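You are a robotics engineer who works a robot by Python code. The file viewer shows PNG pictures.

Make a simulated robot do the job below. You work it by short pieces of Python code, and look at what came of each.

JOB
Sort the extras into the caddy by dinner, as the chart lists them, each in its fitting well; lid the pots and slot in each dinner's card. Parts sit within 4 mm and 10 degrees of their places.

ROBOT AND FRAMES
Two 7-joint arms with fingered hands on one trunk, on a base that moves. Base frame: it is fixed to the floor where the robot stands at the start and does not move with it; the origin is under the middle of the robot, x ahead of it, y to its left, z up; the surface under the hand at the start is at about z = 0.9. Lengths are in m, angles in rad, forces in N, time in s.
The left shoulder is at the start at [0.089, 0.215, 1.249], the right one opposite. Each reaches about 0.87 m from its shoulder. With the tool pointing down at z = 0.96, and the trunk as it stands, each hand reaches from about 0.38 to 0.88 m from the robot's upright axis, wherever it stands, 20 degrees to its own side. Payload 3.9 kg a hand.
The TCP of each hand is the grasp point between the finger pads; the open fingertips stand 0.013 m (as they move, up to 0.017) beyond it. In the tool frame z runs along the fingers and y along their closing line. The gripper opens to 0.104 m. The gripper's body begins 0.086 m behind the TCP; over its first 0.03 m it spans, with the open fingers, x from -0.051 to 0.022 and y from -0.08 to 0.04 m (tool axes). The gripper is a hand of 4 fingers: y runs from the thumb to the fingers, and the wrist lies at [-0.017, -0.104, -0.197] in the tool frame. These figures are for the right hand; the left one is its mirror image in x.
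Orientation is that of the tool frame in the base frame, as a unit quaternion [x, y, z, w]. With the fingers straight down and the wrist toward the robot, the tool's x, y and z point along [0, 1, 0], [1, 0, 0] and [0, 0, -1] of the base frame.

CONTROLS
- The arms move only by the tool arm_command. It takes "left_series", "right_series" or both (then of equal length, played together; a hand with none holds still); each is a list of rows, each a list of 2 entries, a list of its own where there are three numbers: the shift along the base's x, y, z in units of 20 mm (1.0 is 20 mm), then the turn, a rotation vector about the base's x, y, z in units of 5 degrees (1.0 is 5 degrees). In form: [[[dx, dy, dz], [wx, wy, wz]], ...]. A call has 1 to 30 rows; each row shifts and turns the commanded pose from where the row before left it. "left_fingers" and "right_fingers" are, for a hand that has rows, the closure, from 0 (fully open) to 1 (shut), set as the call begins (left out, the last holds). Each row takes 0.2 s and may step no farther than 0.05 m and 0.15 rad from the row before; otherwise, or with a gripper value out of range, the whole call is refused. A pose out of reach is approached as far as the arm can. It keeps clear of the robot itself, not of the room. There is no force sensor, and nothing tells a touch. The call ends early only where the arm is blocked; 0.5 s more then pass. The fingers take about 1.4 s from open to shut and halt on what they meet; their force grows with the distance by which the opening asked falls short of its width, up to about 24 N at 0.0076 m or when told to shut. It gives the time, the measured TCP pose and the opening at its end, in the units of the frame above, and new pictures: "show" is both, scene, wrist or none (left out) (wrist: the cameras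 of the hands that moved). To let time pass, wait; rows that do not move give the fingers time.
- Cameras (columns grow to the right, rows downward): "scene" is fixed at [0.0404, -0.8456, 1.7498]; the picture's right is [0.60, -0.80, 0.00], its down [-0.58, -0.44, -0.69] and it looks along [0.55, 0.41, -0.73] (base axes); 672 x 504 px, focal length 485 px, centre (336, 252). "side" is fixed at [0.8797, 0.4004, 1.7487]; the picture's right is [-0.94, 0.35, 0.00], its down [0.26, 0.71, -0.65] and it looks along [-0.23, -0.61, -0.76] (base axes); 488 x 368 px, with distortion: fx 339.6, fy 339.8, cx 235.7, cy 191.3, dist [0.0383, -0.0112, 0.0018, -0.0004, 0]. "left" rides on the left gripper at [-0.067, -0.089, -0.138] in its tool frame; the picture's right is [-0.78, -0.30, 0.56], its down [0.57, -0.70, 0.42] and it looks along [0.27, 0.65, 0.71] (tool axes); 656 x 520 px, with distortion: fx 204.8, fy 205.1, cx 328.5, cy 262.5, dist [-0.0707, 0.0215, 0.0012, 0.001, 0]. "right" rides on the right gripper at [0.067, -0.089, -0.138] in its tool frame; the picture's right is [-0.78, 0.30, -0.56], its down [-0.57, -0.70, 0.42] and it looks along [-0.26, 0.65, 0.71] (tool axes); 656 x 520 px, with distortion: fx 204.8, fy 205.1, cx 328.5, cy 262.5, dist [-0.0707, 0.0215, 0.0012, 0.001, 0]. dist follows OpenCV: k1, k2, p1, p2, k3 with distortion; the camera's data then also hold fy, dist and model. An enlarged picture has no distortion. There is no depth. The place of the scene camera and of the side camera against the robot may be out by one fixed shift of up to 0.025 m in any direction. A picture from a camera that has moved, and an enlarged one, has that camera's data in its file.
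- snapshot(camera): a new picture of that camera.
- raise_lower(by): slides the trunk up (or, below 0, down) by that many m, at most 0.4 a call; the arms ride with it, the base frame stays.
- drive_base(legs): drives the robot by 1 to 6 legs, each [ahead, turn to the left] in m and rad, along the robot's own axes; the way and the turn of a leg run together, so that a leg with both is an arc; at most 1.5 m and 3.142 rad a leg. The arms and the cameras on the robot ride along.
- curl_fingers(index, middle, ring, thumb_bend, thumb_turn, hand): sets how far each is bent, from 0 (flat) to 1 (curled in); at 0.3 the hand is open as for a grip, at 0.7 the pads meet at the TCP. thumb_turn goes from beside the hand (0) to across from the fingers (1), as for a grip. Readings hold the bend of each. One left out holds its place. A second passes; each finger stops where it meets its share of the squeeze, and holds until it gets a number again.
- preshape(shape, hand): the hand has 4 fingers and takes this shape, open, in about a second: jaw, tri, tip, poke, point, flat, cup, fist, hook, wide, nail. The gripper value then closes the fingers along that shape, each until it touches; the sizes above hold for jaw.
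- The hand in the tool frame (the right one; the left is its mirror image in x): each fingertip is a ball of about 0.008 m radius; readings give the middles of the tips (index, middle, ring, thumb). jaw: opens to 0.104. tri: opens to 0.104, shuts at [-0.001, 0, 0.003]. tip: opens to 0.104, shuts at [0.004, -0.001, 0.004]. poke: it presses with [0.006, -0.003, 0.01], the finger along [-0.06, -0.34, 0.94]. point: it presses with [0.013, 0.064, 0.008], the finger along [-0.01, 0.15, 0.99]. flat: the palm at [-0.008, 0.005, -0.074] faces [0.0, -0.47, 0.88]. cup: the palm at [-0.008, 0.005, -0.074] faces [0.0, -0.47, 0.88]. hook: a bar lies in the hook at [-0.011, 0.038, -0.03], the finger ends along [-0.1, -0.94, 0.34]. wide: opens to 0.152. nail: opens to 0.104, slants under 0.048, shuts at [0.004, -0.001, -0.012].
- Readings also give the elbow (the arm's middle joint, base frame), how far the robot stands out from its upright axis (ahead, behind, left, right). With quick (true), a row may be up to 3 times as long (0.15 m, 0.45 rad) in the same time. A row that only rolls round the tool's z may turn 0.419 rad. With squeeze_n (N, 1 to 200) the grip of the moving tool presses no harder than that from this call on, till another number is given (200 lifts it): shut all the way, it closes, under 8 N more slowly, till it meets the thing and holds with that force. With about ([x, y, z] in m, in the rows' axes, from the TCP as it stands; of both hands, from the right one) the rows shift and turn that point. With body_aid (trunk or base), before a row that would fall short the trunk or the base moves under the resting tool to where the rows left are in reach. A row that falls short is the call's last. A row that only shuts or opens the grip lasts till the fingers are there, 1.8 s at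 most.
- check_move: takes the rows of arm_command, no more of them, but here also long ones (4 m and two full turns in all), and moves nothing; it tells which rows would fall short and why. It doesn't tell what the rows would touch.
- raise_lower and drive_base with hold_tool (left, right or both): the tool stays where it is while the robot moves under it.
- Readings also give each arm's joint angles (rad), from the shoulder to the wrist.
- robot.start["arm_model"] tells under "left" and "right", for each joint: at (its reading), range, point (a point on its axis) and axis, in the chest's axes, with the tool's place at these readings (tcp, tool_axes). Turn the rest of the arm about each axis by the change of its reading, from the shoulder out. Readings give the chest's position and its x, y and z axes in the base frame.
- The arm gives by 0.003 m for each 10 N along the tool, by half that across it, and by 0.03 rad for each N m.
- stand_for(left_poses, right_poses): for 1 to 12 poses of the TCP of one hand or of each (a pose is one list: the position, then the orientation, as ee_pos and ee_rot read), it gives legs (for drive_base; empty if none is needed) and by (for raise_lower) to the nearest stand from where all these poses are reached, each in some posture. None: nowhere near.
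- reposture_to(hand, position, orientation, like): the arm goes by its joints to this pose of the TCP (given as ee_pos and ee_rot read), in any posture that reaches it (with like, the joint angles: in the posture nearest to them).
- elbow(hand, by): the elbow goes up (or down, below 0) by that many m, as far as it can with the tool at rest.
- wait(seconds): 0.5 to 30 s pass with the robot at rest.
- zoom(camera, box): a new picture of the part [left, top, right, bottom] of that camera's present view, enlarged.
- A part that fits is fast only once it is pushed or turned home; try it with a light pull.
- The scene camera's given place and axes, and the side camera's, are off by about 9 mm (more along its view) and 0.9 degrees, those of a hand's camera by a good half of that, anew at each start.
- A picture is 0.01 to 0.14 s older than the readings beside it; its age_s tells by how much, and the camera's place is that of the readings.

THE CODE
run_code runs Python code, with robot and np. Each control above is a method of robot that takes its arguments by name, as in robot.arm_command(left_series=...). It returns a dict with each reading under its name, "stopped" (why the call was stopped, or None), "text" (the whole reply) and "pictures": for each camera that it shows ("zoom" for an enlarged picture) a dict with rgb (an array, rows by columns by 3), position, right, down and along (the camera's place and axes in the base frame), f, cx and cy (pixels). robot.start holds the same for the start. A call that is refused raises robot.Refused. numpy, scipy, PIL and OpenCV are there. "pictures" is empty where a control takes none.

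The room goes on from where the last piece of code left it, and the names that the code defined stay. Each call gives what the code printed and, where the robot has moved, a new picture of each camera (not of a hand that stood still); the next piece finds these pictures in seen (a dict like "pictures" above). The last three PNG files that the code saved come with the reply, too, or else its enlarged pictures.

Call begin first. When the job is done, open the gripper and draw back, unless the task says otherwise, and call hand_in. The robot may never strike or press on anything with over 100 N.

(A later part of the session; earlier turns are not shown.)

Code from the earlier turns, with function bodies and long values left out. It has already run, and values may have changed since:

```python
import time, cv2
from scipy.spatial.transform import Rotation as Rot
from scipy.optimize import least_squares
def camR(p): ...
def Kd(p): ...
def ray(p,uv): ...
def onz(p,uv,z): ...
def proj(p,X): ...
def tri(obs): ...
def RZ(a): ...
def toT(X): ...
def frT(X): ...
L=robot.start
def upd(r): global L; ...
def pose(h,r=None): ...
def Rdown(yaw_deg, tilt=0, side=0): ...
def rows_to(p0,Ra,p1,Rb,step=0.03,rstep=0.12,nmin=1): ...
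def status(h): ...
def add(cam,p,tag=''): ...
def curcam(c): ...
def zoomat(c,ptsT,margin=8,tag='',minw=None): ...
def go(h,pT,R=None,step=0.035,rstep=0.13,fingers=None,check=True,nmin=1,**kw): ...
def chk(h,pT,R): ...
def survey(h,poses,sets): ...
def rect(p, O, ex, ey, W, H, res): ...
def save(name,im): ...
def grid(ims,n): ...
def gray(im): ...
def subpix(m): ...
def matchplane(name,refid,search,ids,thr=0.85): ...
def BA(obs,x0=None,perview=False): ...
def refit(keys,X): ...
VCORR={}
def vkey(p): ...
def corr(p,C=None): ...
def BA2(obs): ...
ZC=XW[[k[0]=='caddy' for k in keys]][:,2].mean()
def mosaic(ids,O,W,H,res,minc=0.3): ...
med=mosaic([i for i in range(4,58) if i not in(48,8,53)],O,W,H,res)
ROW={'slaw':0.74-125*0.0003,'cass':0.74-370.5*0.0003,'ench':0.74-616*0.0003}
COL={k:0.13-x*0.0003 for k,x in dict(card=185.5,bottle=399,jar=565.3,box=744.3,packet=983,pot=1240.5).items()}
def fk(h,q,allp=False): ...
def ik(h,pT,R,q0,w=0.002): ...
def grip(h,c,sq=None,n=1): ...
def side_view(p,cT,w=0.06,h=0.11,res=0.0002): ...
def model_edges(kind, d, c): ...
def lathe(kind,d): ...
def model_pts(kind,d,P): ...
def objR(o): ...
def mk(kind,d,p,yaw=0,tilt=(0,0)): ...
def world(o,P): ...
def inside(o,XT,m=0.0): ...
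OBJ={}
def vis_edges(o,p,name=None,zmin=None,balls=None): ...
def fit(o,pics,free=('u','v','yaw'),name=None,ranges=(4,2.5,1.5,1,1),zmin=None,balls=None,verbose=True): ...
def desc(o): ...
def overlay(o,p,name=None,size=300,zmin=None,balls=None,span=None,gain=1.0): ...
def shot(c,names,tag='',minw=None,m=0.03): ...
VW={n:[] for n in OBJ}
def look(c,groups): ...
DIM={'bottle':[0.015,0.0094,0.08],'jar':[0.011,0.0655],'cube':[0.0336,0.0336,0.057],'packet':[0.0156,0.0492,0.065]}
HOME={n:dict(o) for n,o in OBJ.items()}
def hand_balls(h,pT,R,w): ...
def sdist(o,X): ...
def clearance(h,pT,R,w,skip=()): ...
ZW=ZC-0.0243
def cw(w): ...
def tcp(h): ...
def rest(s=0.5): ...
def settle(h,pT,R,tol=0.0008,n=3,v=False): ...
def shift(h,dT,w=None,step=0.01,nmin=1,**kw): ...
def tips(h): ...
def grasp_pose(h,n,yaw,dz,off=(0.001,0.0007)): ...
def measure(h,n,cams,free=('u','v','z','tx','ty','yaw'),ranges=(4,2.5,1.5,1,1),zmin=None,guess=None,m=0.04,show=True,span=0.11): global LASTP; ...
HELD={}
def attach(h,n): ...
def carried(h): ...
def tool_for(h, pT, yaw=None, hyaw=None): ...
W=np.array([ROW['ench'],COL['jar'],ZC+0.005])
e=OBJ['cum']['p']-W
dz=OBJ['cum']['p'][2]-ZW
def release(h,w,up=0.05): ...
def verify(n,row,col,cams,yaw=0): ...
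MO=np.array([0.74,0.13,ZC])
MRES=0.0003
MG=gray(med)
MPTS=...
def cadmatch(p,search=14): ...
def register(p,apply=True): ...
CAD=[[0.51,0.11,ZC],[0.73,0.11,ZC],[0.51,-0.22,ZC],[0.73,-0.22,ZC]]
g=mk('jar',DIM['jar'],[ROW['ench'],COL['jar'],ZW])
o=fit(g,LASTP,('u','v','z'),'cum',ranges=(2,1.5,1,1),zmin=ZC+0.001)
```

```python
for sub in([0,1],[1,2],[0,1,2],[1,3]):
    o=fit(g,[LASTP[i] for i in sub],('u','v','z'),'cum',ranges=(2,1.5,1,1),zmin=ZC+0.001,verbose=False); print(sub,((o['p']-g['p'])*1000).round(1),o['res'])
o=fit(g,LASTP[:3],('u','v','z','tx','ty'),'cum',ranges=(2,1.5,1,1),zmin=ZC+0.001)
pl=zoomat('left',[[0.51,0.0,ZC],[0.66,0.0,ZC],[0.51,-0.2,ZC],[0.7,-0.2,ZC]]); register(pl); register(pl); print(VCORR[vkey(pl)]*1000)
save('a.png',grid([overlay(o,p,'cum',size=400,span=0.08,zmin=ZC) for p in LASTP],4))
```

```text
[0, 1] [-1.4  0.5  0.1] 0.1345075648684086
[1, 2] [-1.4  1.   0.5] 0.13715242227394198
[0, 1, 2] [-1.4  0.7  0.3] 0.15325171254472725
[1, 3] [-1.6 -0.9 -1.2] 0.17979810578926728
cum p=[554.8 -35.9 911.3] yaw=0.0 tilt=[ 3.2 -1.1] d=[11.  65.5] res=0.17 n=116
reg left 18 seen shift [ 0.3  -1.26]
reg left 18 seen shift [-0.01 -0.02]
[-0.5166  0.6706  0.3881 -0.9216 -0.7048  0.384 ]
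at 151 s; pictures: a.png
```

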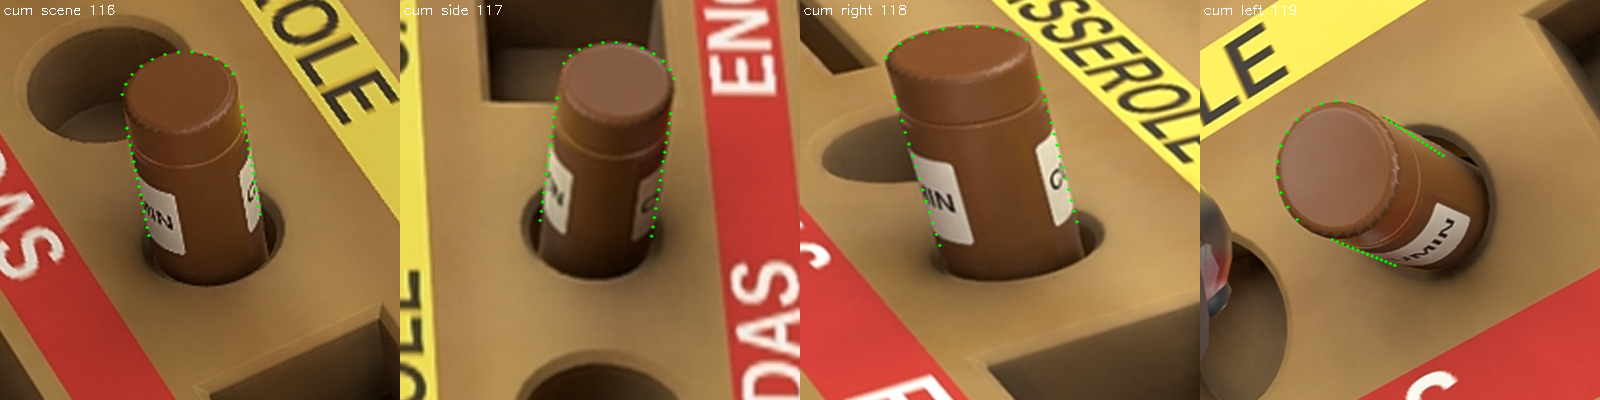

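```python
OBJ['cum']=fit(g,LASTP[:3],('u','v','z'),'cum',ranges=(2,1.5,1,1),zmin=ZC+0.001)
def path_ok(h,wps):
    p0,Ra=pose(h); rows=[]
    for pT,R in wps:
        rows+=rows_to(p0,Ra,frT(pT),R,0.08,0.3); p0,Ra=frT(pT),R
    c=robot.check_move(**{h+'_series':rows[:30]})
    if 'every row is in reach' not in c['text']: raise RuntimeError(c['text'])
def approach(h,n,yaw,dz,w,off=(0.001,0.0007),zs=1.07):
    gp,gR=grasp_pose(h,n,yaw,dz,off); print(n,'clear',clearance(h,gp,gR,w,[n]))
    cur=tcp(h); z=max(zs,min(cur[2],zs+0.03)); wps=([([cur[0],cur[1],z],pose(h)[1])] if cur[2]<zs-0.005 else [])+[([gp[0],gp[1],z],gR),(gp+[0,0,dz+0.022],gR),(gp,gR)]
    path_ok(h,wps)
    for pT,R in wps[:-1]:
        r=go(h,pT,R,fingers=cw(w),squeeze_n=200)
        if r['stopped']: raise RuntimeError(r['stopped'])
    rest(); e=gp+[0,0,dz+0.022]-tcp(h); go(h,tcp(h)+e*0.8,gR); rest()
    e=gp-tcp(h); e[:2]*=0.5; shift(h,e,step=0.008); rest()
    e=gp-tcp(h); print('grasp err',(e*1000).round(1),'w',L[h+'_width'])
    if np.linalg.norm(e)>0.0022: shift(h,e*0.7); rest(); print('grasp err',((gp-tcp(h))*1000).round(1))
def close(h,n,sq=7,lift=0.015):
    grip(h,1.0,sq=sq,n=1); rest(0.8); print('closed',L[h+'_width'],tips(h)); attach(h,n)
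    shift(h,[0,0,lift],step=0.005); rest(); carried(h); print('lifted',L[h+'_width'])
def regown(h,o):
    u,v=o['p'][:2]; pts=[[a,b,ZC] for a in(max(0.512,u-0.1),min(0.68,u+0.05)) for b in((min(v,0.1),max(v-0.12,-0.21)) if h=='left' else (min(v+0.14,0.1),max(v,-0.21)))]
    register(zoomat(h,pts))
def hover(h,W,cams,yaw=None,hyaw=None,zb=1.005,gap=0.006):
    n=HELD[h][0]; W=np.array([W[0],W[1],(W[2] if len(W)>2 else ZC)+gap])
    p,R=tool_for(h,W,yaw,hyaw); cur=tcp(h); z=p[2]-W[2]+zb
    wps=[([cur[0],cur[1],z],pose(h)[1]),([p[0],p[1],z],R),(p+[0,0,0.015],R)]
    path_ok(h,wps+[(p-[0,0,0.03],R)])
    for pT,Rr in wps:
        r=go(h,pT,Rr,step=0.025,rstep=0.1)
        if r['stopped']: raise RuntimeError(r['stopped'])
    rest(); go(h,p,R,step=0.008); rest(); status(h); carried(h); print('pred',desc(OBJ[n]))
    regown(h,OBJ[n]); OBJ[n]=measure(h,n,cams); attach(h,n); print('hover offset',((OBJ[n]['p']-W)*1000).round(1))
def align(h,W,yaw=None,tiltgain=1.0):
    # put the held thing's bottom over W, upright, by a relative move
    n=HELD[h][0]; o=OBJ[n]; w=np.array([-o['tilt'][0]*tiltgain,-o['tilt'][1]*tiltgain,0 if yaw is None else (np.deg2rad(yaw)-o['yaw']+np.pi)%(2*np.pi)-np.pi])
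    r=tcp(h)-o['p']; d=np.array([W[0]-o['p'][0],W[1]-o['p'][1],0])+Rot.from_rotvec(w).apply(r)-r
    shift(h,d,w,step=0.005); rest()
    o=dict(o); o['p']=np.array([W[0],W[1],o['p'][2]]); o['tilt']=o['tilt']+w[:2]; o['yaw']+=w[2]; OBJ[n]=o; attach(h,n)
def lower(h,zto,step=0.003):
    n=HELD[h][0]; z0=tcp(h)[2]; d=zto-OBJ[n]['p'][2]; shift(h,[0,0,d],step=step); rest(); print('lowered',round((tcp(h)[2]-z0)*1000,1),'of',round(d*1000,1),'w',L[h+'_width'],tips(h)); carried(h)
ALL=['left','scene','side','right']
approach('left','lem',-15,0.004,0.034)
OBJ['lem']=measure(None,'lem',['scene','side'],free=('u','v'),show=False)
close('left','lem')
OBJ['lem']=measure('left','lem',['left','scene','side']); attach('left','lem')
```

```text
cum p=[553.8 -38.9 911.2] yaw=0.0 tilt=[0. 0.] d=[11.  65.5] res=0.15 n=115
lem clear [(14.2, 'chk'), (28.9, 'ses')]
grasp err [-2.5  0.3  1.2] w 0.0341
grasp err [ 1.1 -0.7 -0.6]
lem p=[576.7 396.4 908. ] yaw=0.0 tilt=[0. 0.] d=[15.   9.4 80. ] res=0.19 n=130
closed 0.011 [[-7.6, 9.5, 4.0], [11.3, 12.5, 4.2], [29.5, -5.4, -63.3], [0.3, -15.8, 2.4]]
lifted 0.011
lem p=[575.4 396.1 924. ] yaw=0.0 tilt=[-1.  -0.1] d=[15.   9.4 80. ] res=0.13 n=146
at 164 s; pictures: scene, left, side, a.png
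```

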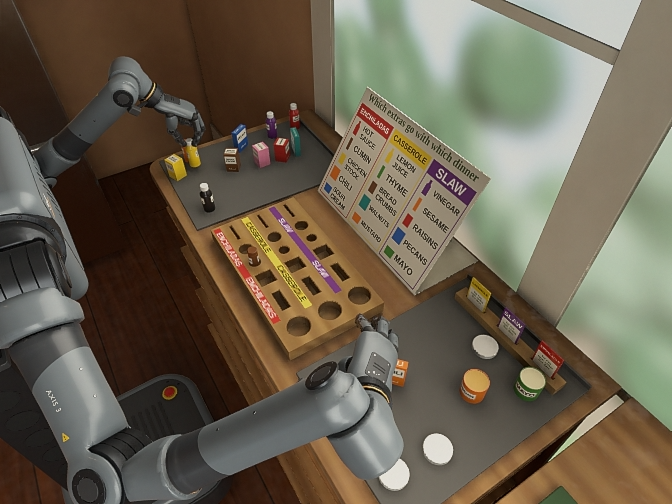

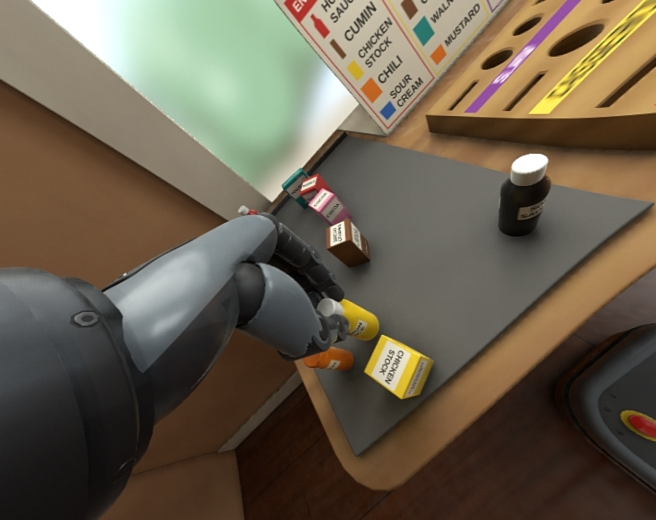

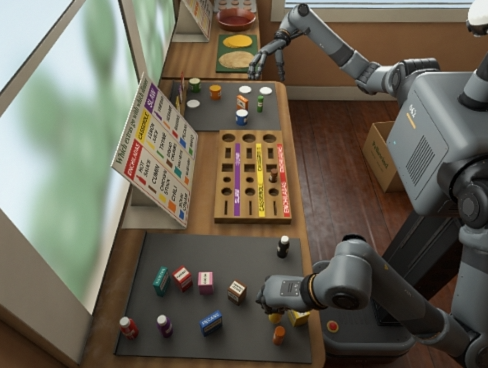

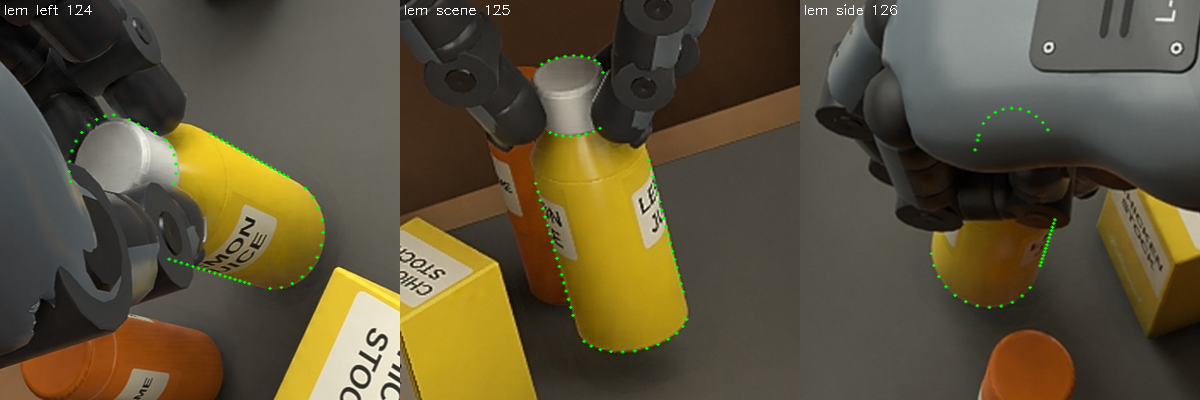

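```python
W=[ROW['cass'],COL['bottle']]
hover('left',W,ALL,hyaw=0)
```

```text
left T [0.6294 0.01   1.0162] ypr [-0.   0.1  1.2] w 0.0097 q [ 0.97  0.4  -1.04  1.97  0.44 -1.8   1.35] elb [0.44 0.34 1.09]
pred p=[628.    9.9 941.1] yaw=14.8 tilt=[-0.   0.1] d=[15.   9.4 80. ] res=0.00 n=0
reg left 9 seen shift [-0.99 -0.8 ]
lem p=[626.6  13.3 940.7] yaw=14.8 tilt=[1.5 0.8] d=[15.   9.4 80. ] res=0.16 n=235
hover offset [-2.3  3.  -0.6]
at 172 s; pictures: scene, left, side, a.png
```

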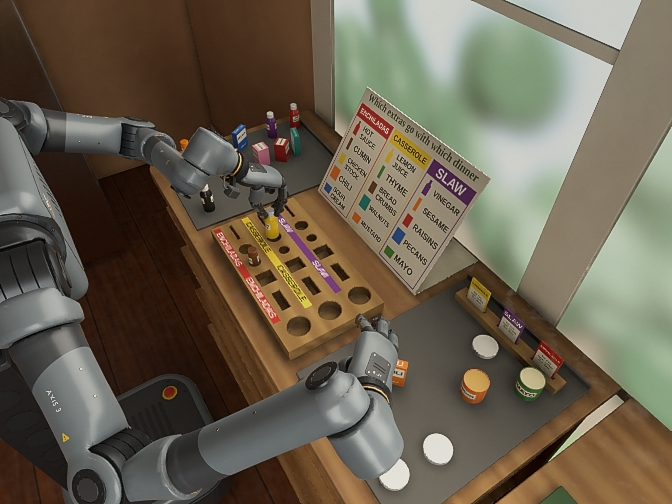

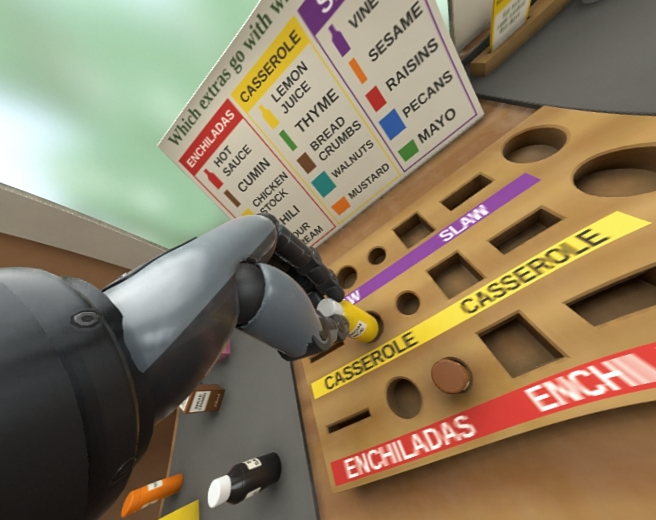

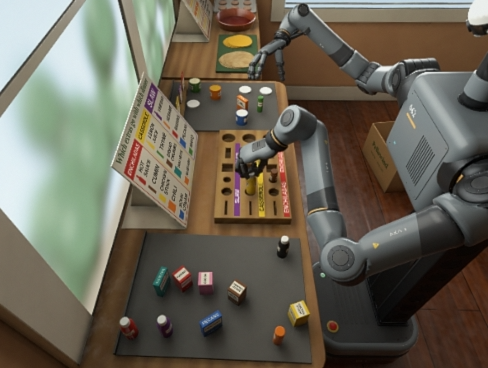

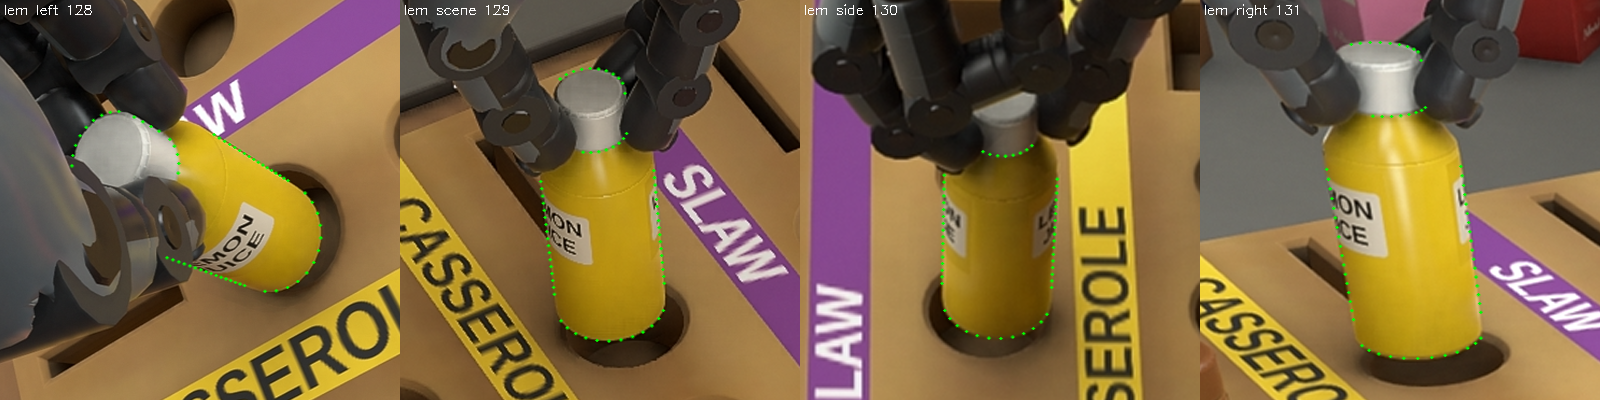

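```python
def insert(h,W,cams,yaw=None,zto=None,tol=0.0014,tries=3):
    n=HELD[h][0]
    for i in range(tries):
        o=OBJ[n]; e=np.hypot(*(o['p'][:2]-W[:2])); t=np.rad2deg(np.linalg.norm(o['tilt'])); ey=0 if yaw is None else abs((np.rad2deg(o['yaw'])-yaw+180)%360-180)
        align(h,W,yaw)
        if e<tol and t<1.5 and ey<1.5: break
        regown(h,OBJ[n]); OBJ[n]=measure(h,n,cams,ranges=(2.5,1.5,1,1)); attach(h,n); print('offset',((OBJ[n]['p'][:2]-W[:2])*1000).round(1),L[h+'_width'])
    else: raise RuntimeError('not aligned')
    lower(h,(zto or ZW)+0.0007)
    pred=OBJ[n]; OBJ[n]=measure(h,n,cams,free=('u','v','z','yaw'),zmin=ZC+0.001,ranges=(3,2,1,1),guess=dict(pred,p=np.array([W[0],W[1],pred['p'][2]])))
    print('in well: z above floor',round((OBJ[n]['p'][2]-(zto or ZW))*1000,1))
print(tips('left'))
insert('left',np.array(W),ALL)
```

```text
[[-7.6, 9.5, 4.0], [11.3, 12.5, 4.2], [29.5, -4.2, -63.8], [0.3, -15.8, 2.4]]
reg left 9 seen shift [ 0.42 -1.04]
lem p=[627.9  10.6 940.1] yaw=14.8 tilt=[0.3 0.2] d=[15.   9.4 80. ] res=0.15 n=233
offset [-0.9  0.3] 0.0097
lowered -26.9 of -28.4 w 0.0097 [[-7.6, 9.5, 4.0], [11.3, 12.5, 4.2], [29.5, -4.2, -63.8], [0.3, -15.8, 2.4]]
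lem p=[629.9  10.4 911.4] yaw=14.8 tilt=[ 0. -0.] d=[15.   9.4 80. ] res=0.20 n=134
in well: z above floor 0.4
at 177 s; pictures: scene, left, side, a.png
```

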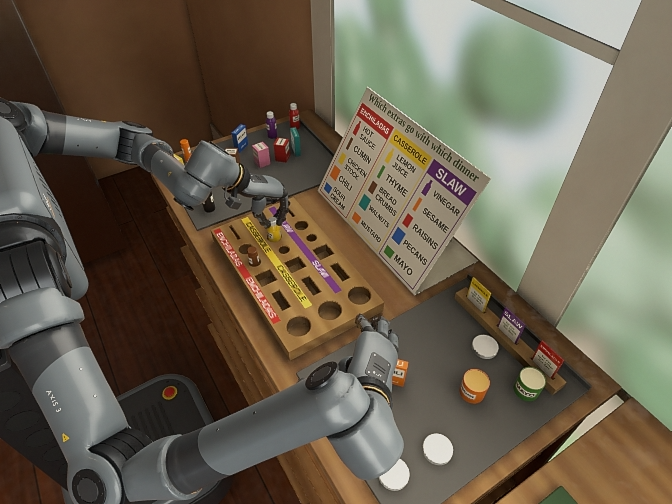

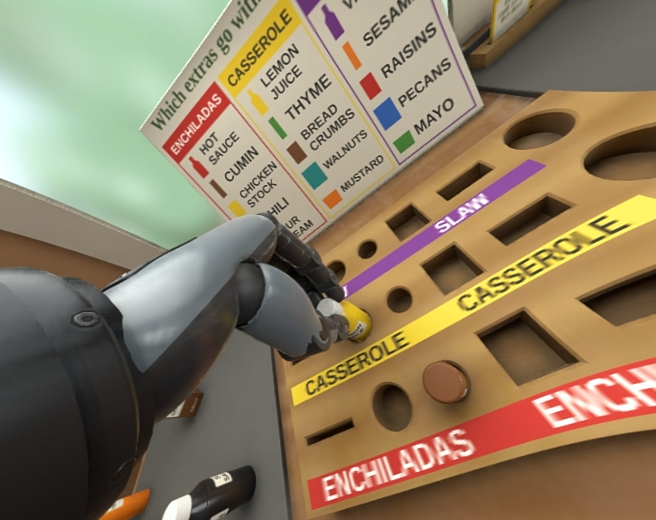

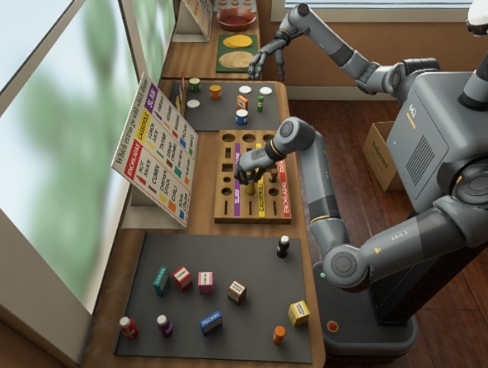

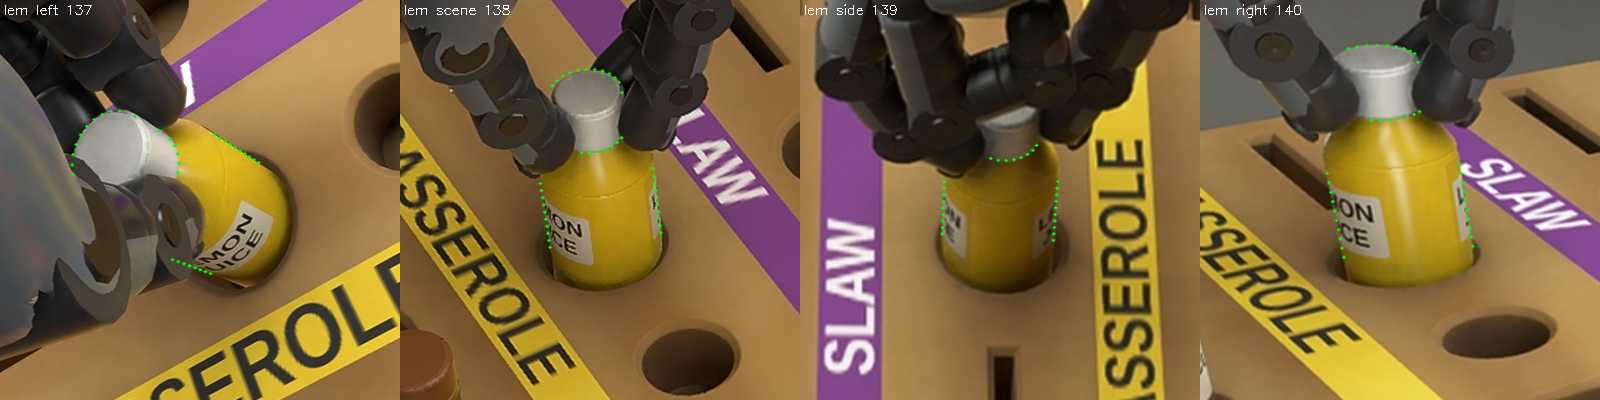

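```python
def verify(n,row,col,cams=('scene','side','right'),yaw=0,z=None):
    o=OBJ[n]; g=mk(o['kind'],o['d'],[ROW[row],COL[col],z or ZW],np.deg2rad(yaw)); OBJ[n]=g
    OBJ[n]=measure(None,n,cams,free=('u','v','z','yaw'),zmin=ZC+0.001,ranges=(3,2,1,1),show=False); print('VERIFY',n,'offset mm',((OBJ[n]['p']-g['p'])*1000).round(1))
    save('v.png',grid([overlay(OBJ[n],p,n,size=300,span=0.11,zmin=ZC+0.001) for p in LASTP],len(LASTP)))
release('left',0.032,up=0.07); verify('lem','cass','bottle')
approach('left','ses',0,0.008,0.037)
close('left','ses')
OBJ['ses']=measure('left','ses',['left','scene','side']); attach('left','ses')
W=np.array([ROW['slaw'],COL['jar']]); hover('left',W,ALL,hyaw=0)
```

```text
open 0.0296
lem p=[630.   11.1 911. ] yaw=0.0 tilt=[0. 0.] d=[15.   9.4 80. ] res=0.20 n=144
VERIFY lem offset mm [1.1 0.8 0.1]
ses clear [(23.5, 'chk'), (75.9, 'bre')]
grasp err [-0.7 -0.5 -0.1] w 0.0366
closed 0.0152 [[-7.7, 15.4, 4.2], [11.6, 14.7, 4.2], [30.7, -6.9, -61.5], [0.1, -16.9, 2.7]]
lifted 0.0141
ses p=[571.4 445.4 922.2] yaw=-0.1 tilt=[0.4 1.4] d=[11.  65.5] res=0.17 n=103
left T [ 0.6996 -0.0406  1.0002] ypr [-0.3 -1.7 -0.2] w 0.0148 q [ 1.08  0.25 -1.06  1.6   0.42 -1.59  1.31] elb [0.45 0.29 1.11]
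pred p=[701.2 -40.6 941.2] yaw=-0.5 tilt=[ 0.4 -0.1] d=[11.  65.5] res=0.00 n=0
reg left 3 seen shift [ 1.21 -0.12]
ses p=[700.5 -41.7 942.9] yaw=-0.5 tilt=[-0.8 -1.5] d=[11.  65.5] res=0.19 n=193
hover offset [-2.  -2.1  1.7]
at 203 s; pictures: scene, left, side, v.png, a.png
```

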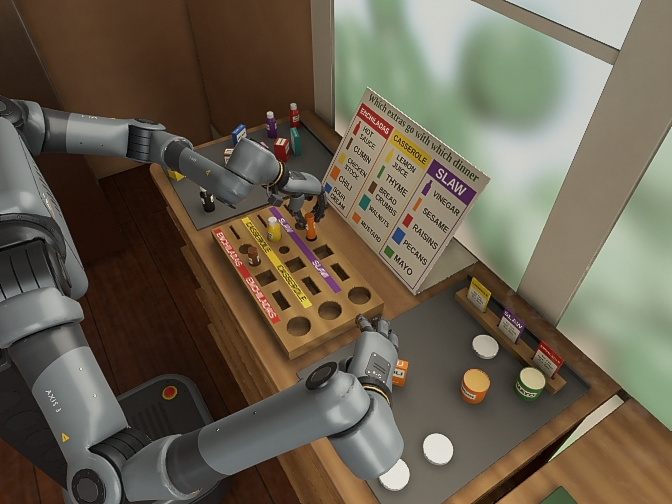

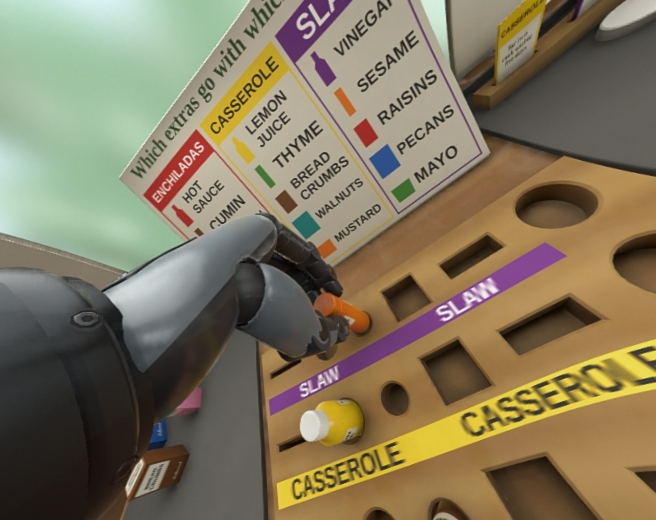

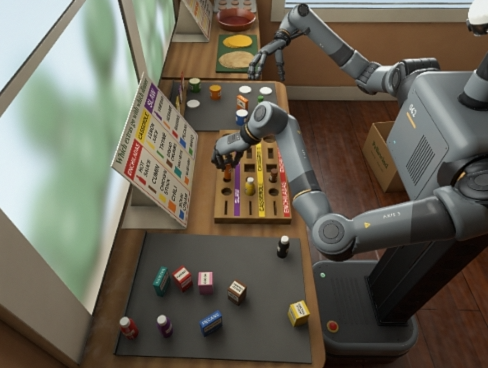

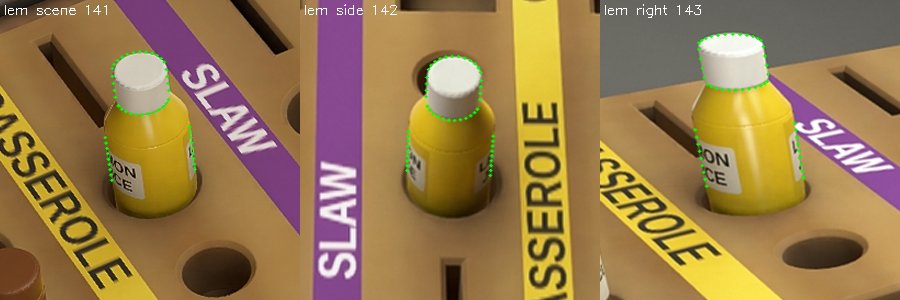

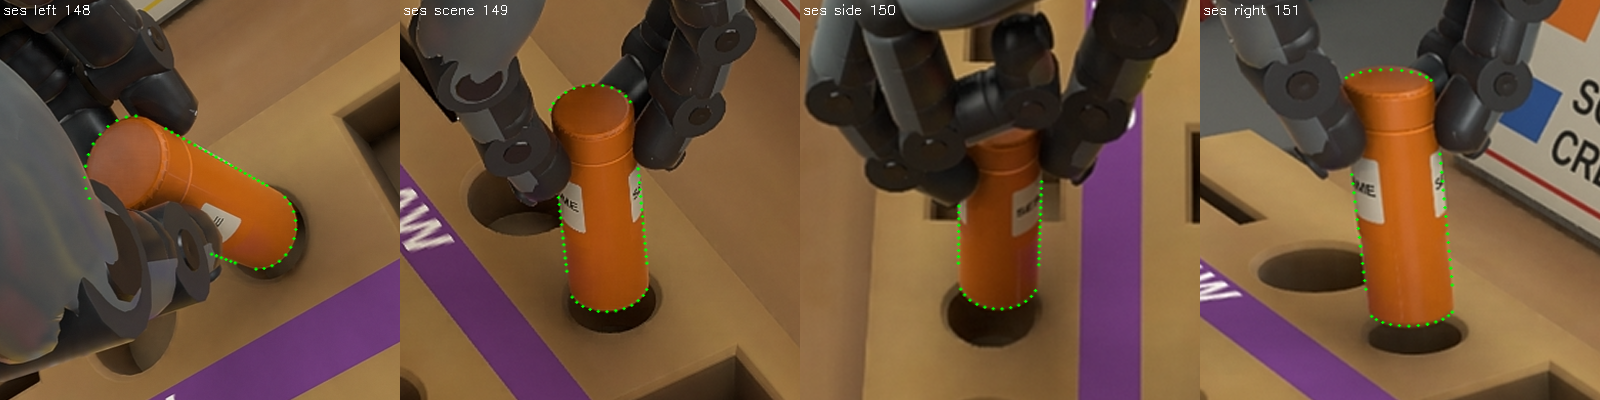

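```python
def finish(h,n,row,col,w,yaw=0,cams=('scene','side','right'),z=None):
    d=OBJ[n]['p'][2]-(z or ZW)
    if d>0.0035: raise RuntimeError('not seated')
    release(h,w,up=0.07); verify(n,row,col,cams,yaw,z)
insert('left',W,ALL); finish('left','ses','slaw','jar',0.035)
approach('left','chk',20.2,0.009,0.048,off=(0.001,0))
close('left','chk',sq=8)
W=np.array([ROW['ench'],COL['box']]); hover('left',W,ALL,yaw=0)
```

```text
reg left 3 seen shift [ 0.89 -0.61]
ses p=[701.5 -40.2 943.1] yaw=-0.5 tilt=[ 0.2 -0. ] d=[11.  65.5] res=0.25 n=187
offset [-1.  -0.6] 0.0146
lowered -30.7 of -31.5 w 0.0142 [[-7.3, 14.6, 3.4], [10.8, 12.8, 3.4], [29.4, -4.3, -64.0], [1.4, -16.8, 2.8]]
ses p=[703.7 -38.9 913.1] yaw=-0.6 tilt=[ 0. -0.] d=[11.  65.5] res=0.20 n=87
in well: z above floor 2.2
open 0.0336
ses p=[703.4 -38.  911.3] yaw=0.0 tilt=[0. 0.] d=[11.  65.5] res=0.18 n=115
VERIFY ses offset mm [0.9 1.6 0.4]
chk clear [(84.3, 'bre'), (122.1, 'pec')]
Traceback (most recent call last):
  File "code35", line 7, in <module>
    approach('left','chk',20.2,0.009,0.048,off=(0.001,0))
    ~~~~~~~~^^^^^^^^^^^^^^^^^^^^^^^^^^^^^^^^^^^^^^^^^^^^^
  File "code31", line 12, in approach
    path_ok(h,wps)
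    ~~~~~~~^^^^^^^
  File "code31", line 8, in path_ok
    if 'every row is in reach' not in c['text']: raise RuntimeError(c['text'])
                                                 ^^^^^^^^^^^^^^^^^^^^^^^^^^^^^
RuntimeError: left hand would fall short: row 6, 7, 8 (row 6: joint 4, 6 at its end (1 is at the shoulder); short by 0.039 m and 0.035 rad; another posture of the arm reaches the last pose; with body_aid the robot looks for a place from which the rows are in reach)
left fingertips at the last pose, as now bent (base frame): [[0.652, 0.169, 0.953], [0.652, 0.189, 0.953], [0.62, 0.209, 1.011], [0.601, 0.179, 0.954]]
at 213 s; pictures: scene, left, side, a.png, v.png
```

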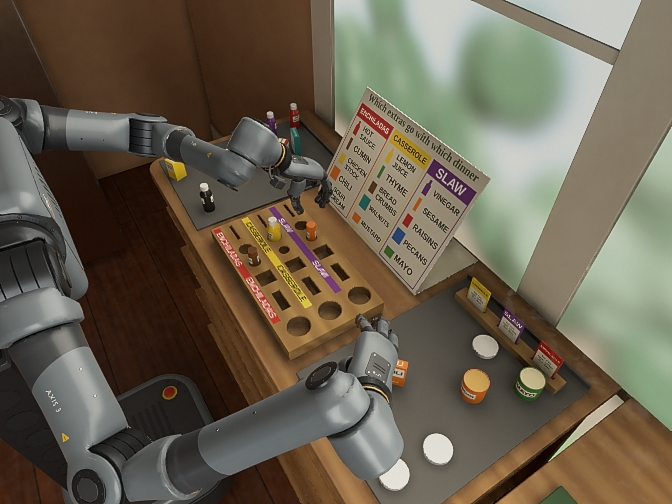

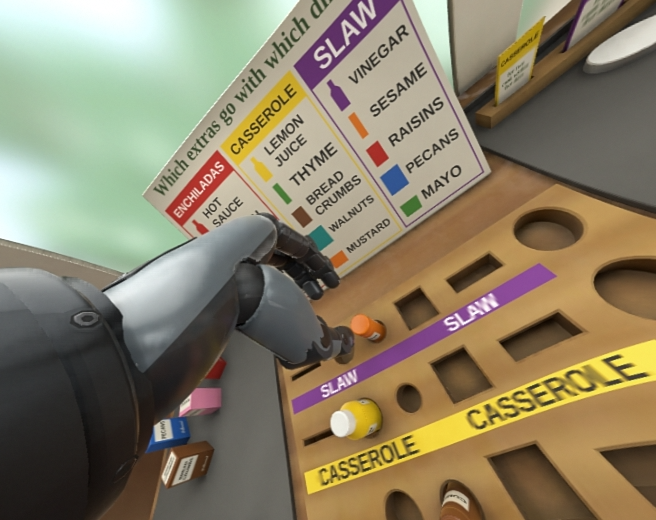

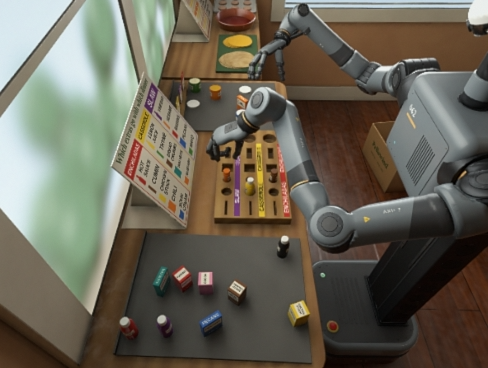

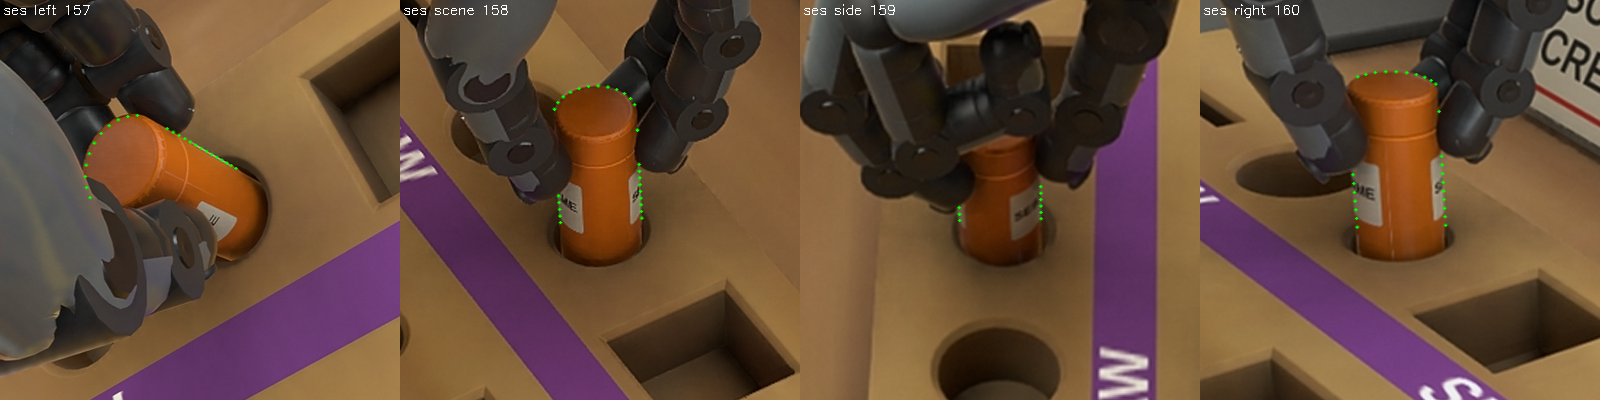

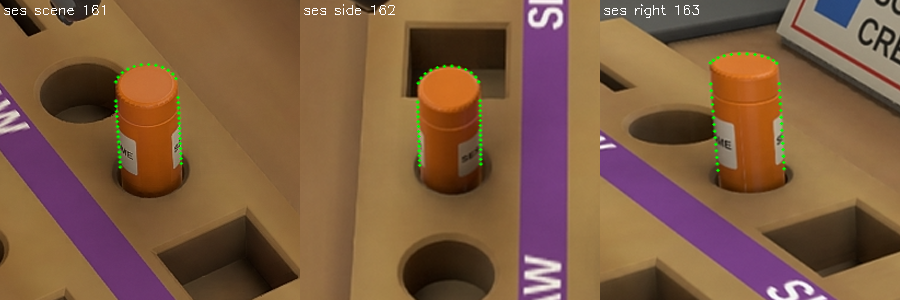

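```python
approach('left','bre',54.7,0.009,0.048,off=(0.001,0))
close('left','bre',sq=8)
W=np.array([ROW['cass'],COL['box']]); hover('left',W,ALL,yaw=0)
```

```text
bre clear [(18.3, 'pec'), (33.8, 'coc')]
grasp err [ 1.2 -0.  -0.2] w 0.0465
closed 0.0301 [[-9.4, 23.1, 4.5], [11.4, 21.8, 3.6], [30.0, -5.3, -64.0], [-0.3, -23.7, 3.1]]
lifted 0.0301
left T [ 0.6274 -0.0927  0.99  ] ypr [-0.  -0.1  0.1] w 0.0294 q [ 1.43  0.31 -1.42  1.73  0.77 -1.54  1.73] elb [0.48 0.27 1.2 ]
pred p=[628.1 -92.6 941.9] yaw=-0.0 tilt=[-0.  -0.1] d=[33.6 33.6 57. ] res=0.00 n=0
reg left 10 seen shift [ 1.02 -0.48]
bre p=[627.  -93.3 943.8] yaw=2.4 tilt=[-1.9  0.5] d=[33.6 33.6 57. ] res=0.19 n=258
hover offset [-1.8  0.   2.6]
at 232 s; pictures: scene, left, side, a.png
```

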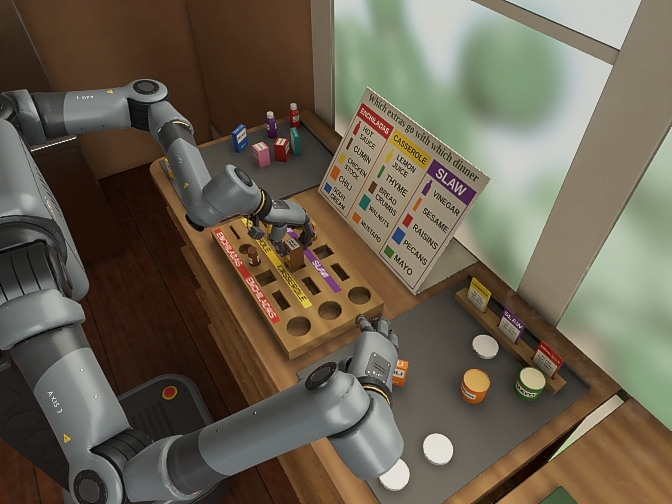

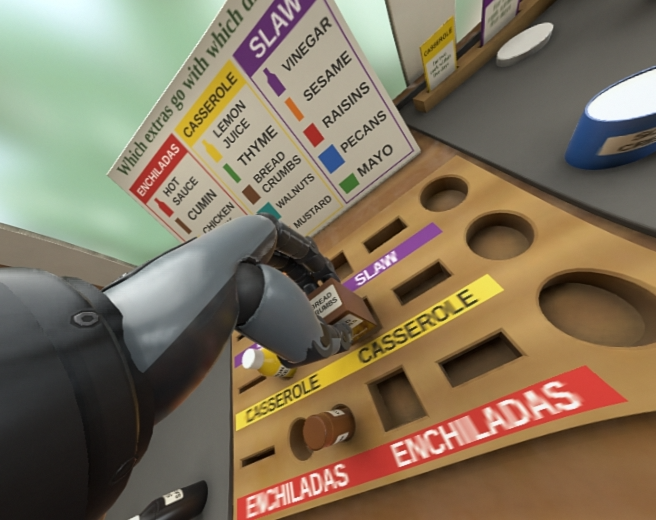

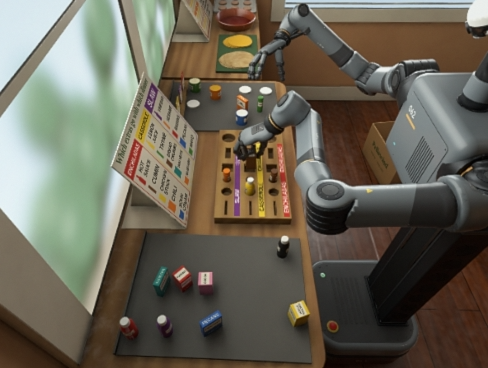

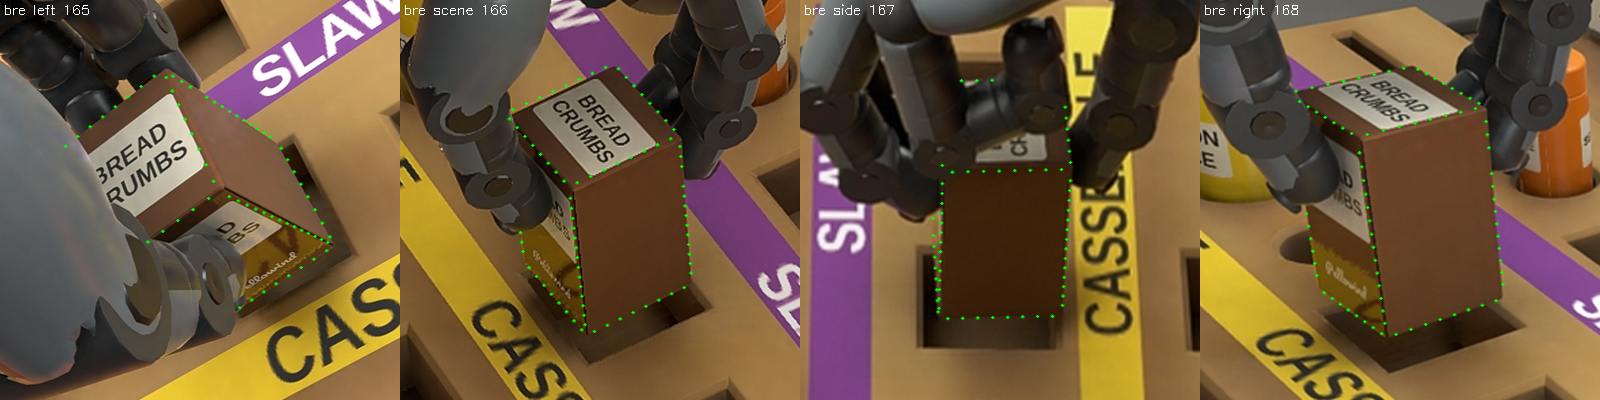

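```python
_me=model_edges
def model_edges(kind,d,c):
    if kind!='box': return _me(kind,d,c)
    P=[];T=[]; a,b,h=d; hs=np.array([a/2,b/2,h/2]); cc=c-[0,0,h/2]
    for ax in range(3):
        i,j=[k for k in range(3) if k!=ax]
        for si in(-1,1):
            for sj in(-1,1):
                vi=si*cc[i]>hs[i]; vj=sj*cc[j]>hs[j]
                if vi==vj: continue
                for s in np.linspace(-0.88,0.88,max(3,int(hs[ax]/0.0015))):
                    p=np.zeros(3);p[ax]=s;p[i]=si;p[j]=sj;t=np.zeros(3);t[ax]=1
                    P.append(p);T.append(t)
    return np.array(P),np.array(T)
OBJ['bre']=measure('left','bre',ALL); attach('left','bre')
```

```text
bre p=[627.  -92.8 943.7] yaw=3.0 tilt=[-0.3  0.4] d=[33.6 33.6 57. ] res=0.13 n=238
at 232 s; pictures: a.png
```

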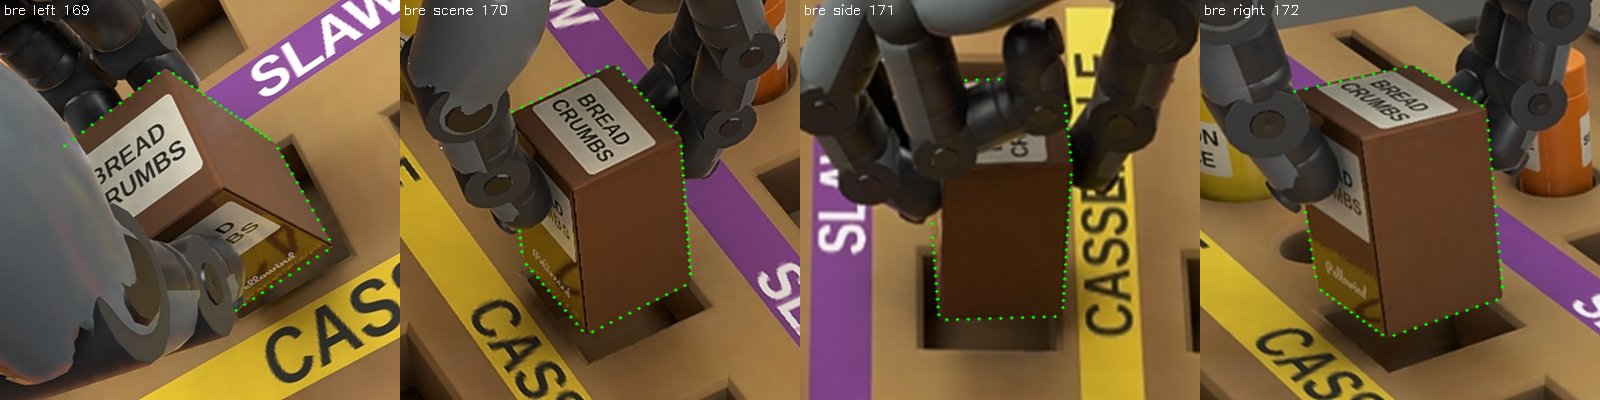

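```python
insert('left',W,ALL,yaw=0); finish('left','bre','cass','box',0.044)
for n in('rai','coc','chk','pec','wal'): OBJ[n]=fit(OBJ[n],VW[n],['u','v','yaw'],n,ranges=(2,1,1)); HOME[n]=dict(OBJ[n])
approach('left','pec',np.rad2deg(OBJ['pec']['yaw']),0.009,0.032,off=(0.001,0))
close('left','pec',sq=8)
W=np.array([ROW['slaw'],COL['packet']]); hover('left',W,ALL,yaw=0)
```

```text
reg left 9 seen shift [-0.52 -0.37]
bre p=[628.8 -93.3 943. ] yaw=-0.1 tilt=[0.2 0.2] d=[33.6 33.6 57. ] res=0.11 n=238
offset [-0.  0.] 0.0294
lowered -30.7 of -31.4 w 0.0294 [[-9.4, 23.1, 4.5], [11.4, 21.8, 3.6], [29.4, -3.4, -63.6], [0.1, -24.1, 3.3]]
bre p=[628.7 -93.5 911.8] yaw=-0.1 tilt=[ 0. -0.] d=[33.6 33.6 57. ] res=0.20 n=109
in well: z above floor 0.9
open 0.044
bre p=[629.1 -93.3 911.1] yaw=-1.4 tilt=[0. 0.] d=[33.6 33.6 57. ] res=0.22 n=131
VERIFY bre offset mm [0.2 0.  0.2]
rai p=[804.9 308.5 908. ] yaw=-45.3 tilt=[0. 0.] d=[33.6 33.6 57. ] res=0.29 n=284
coc p=[745.2 320.2 908. ] yaw=3.3 tilt=[0. 0.] d=[33.6 33.6 57. ] res=0.19 n=289
chk p=[520.4 392.3 908. ] yaw=20.2 tilt=[0. 0.] d=[33.6 33.6 57. ] res=0.23 n=230
pec p=[725.5 420.3 908. ] yaw=-55.9 tilt=[0. 0.] d=[15.6 49.2 65. ] res=0.24 n=311
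wal p=[855.1 318.2 908. ] yaw=-15.5 tilt=[0. 0.] d=[15.6 49.2 65. ] res=0.17 n=295
pec clear [(38.1, 'coc'), (45.4, 'vin')]
grasp err [-0.6  1.3 -0.5] w 0.0324
closed 0.0127 [[-8.2, 13.3, 3.7], [11.4, 10.9, 4.4], [29.9, -5.6, -62.2], [0.1, -16.5, 2.1]]
lifted 0.0127
left T [ 0.7028 -0.1674  0.9971] ypr [-0.2 -0.2  0.3] w 0.0132 q [ 1.52 -0.03 -1.36  1.1   0.81 -1.38  1.5 ] elb [0.46 0.17 1.2 ]
pred p=[ 701.9 -165.8  940.5] yaw=0.0 tilt=[ 0.3 -0.4] d=[15.6 49.2 65. ] res=0.00 n=0
reg left too few 1
pec p=[ 699.5 -163.7  940.7] yaw=3.4 tilt=[0.3 0.1] d=[15.6 49.2 65. ] res=0.17 n=216
hover offset [-3.   1.2 -0.5]
at 267 s; pictures: scene, left, side, v.png, a.png
```

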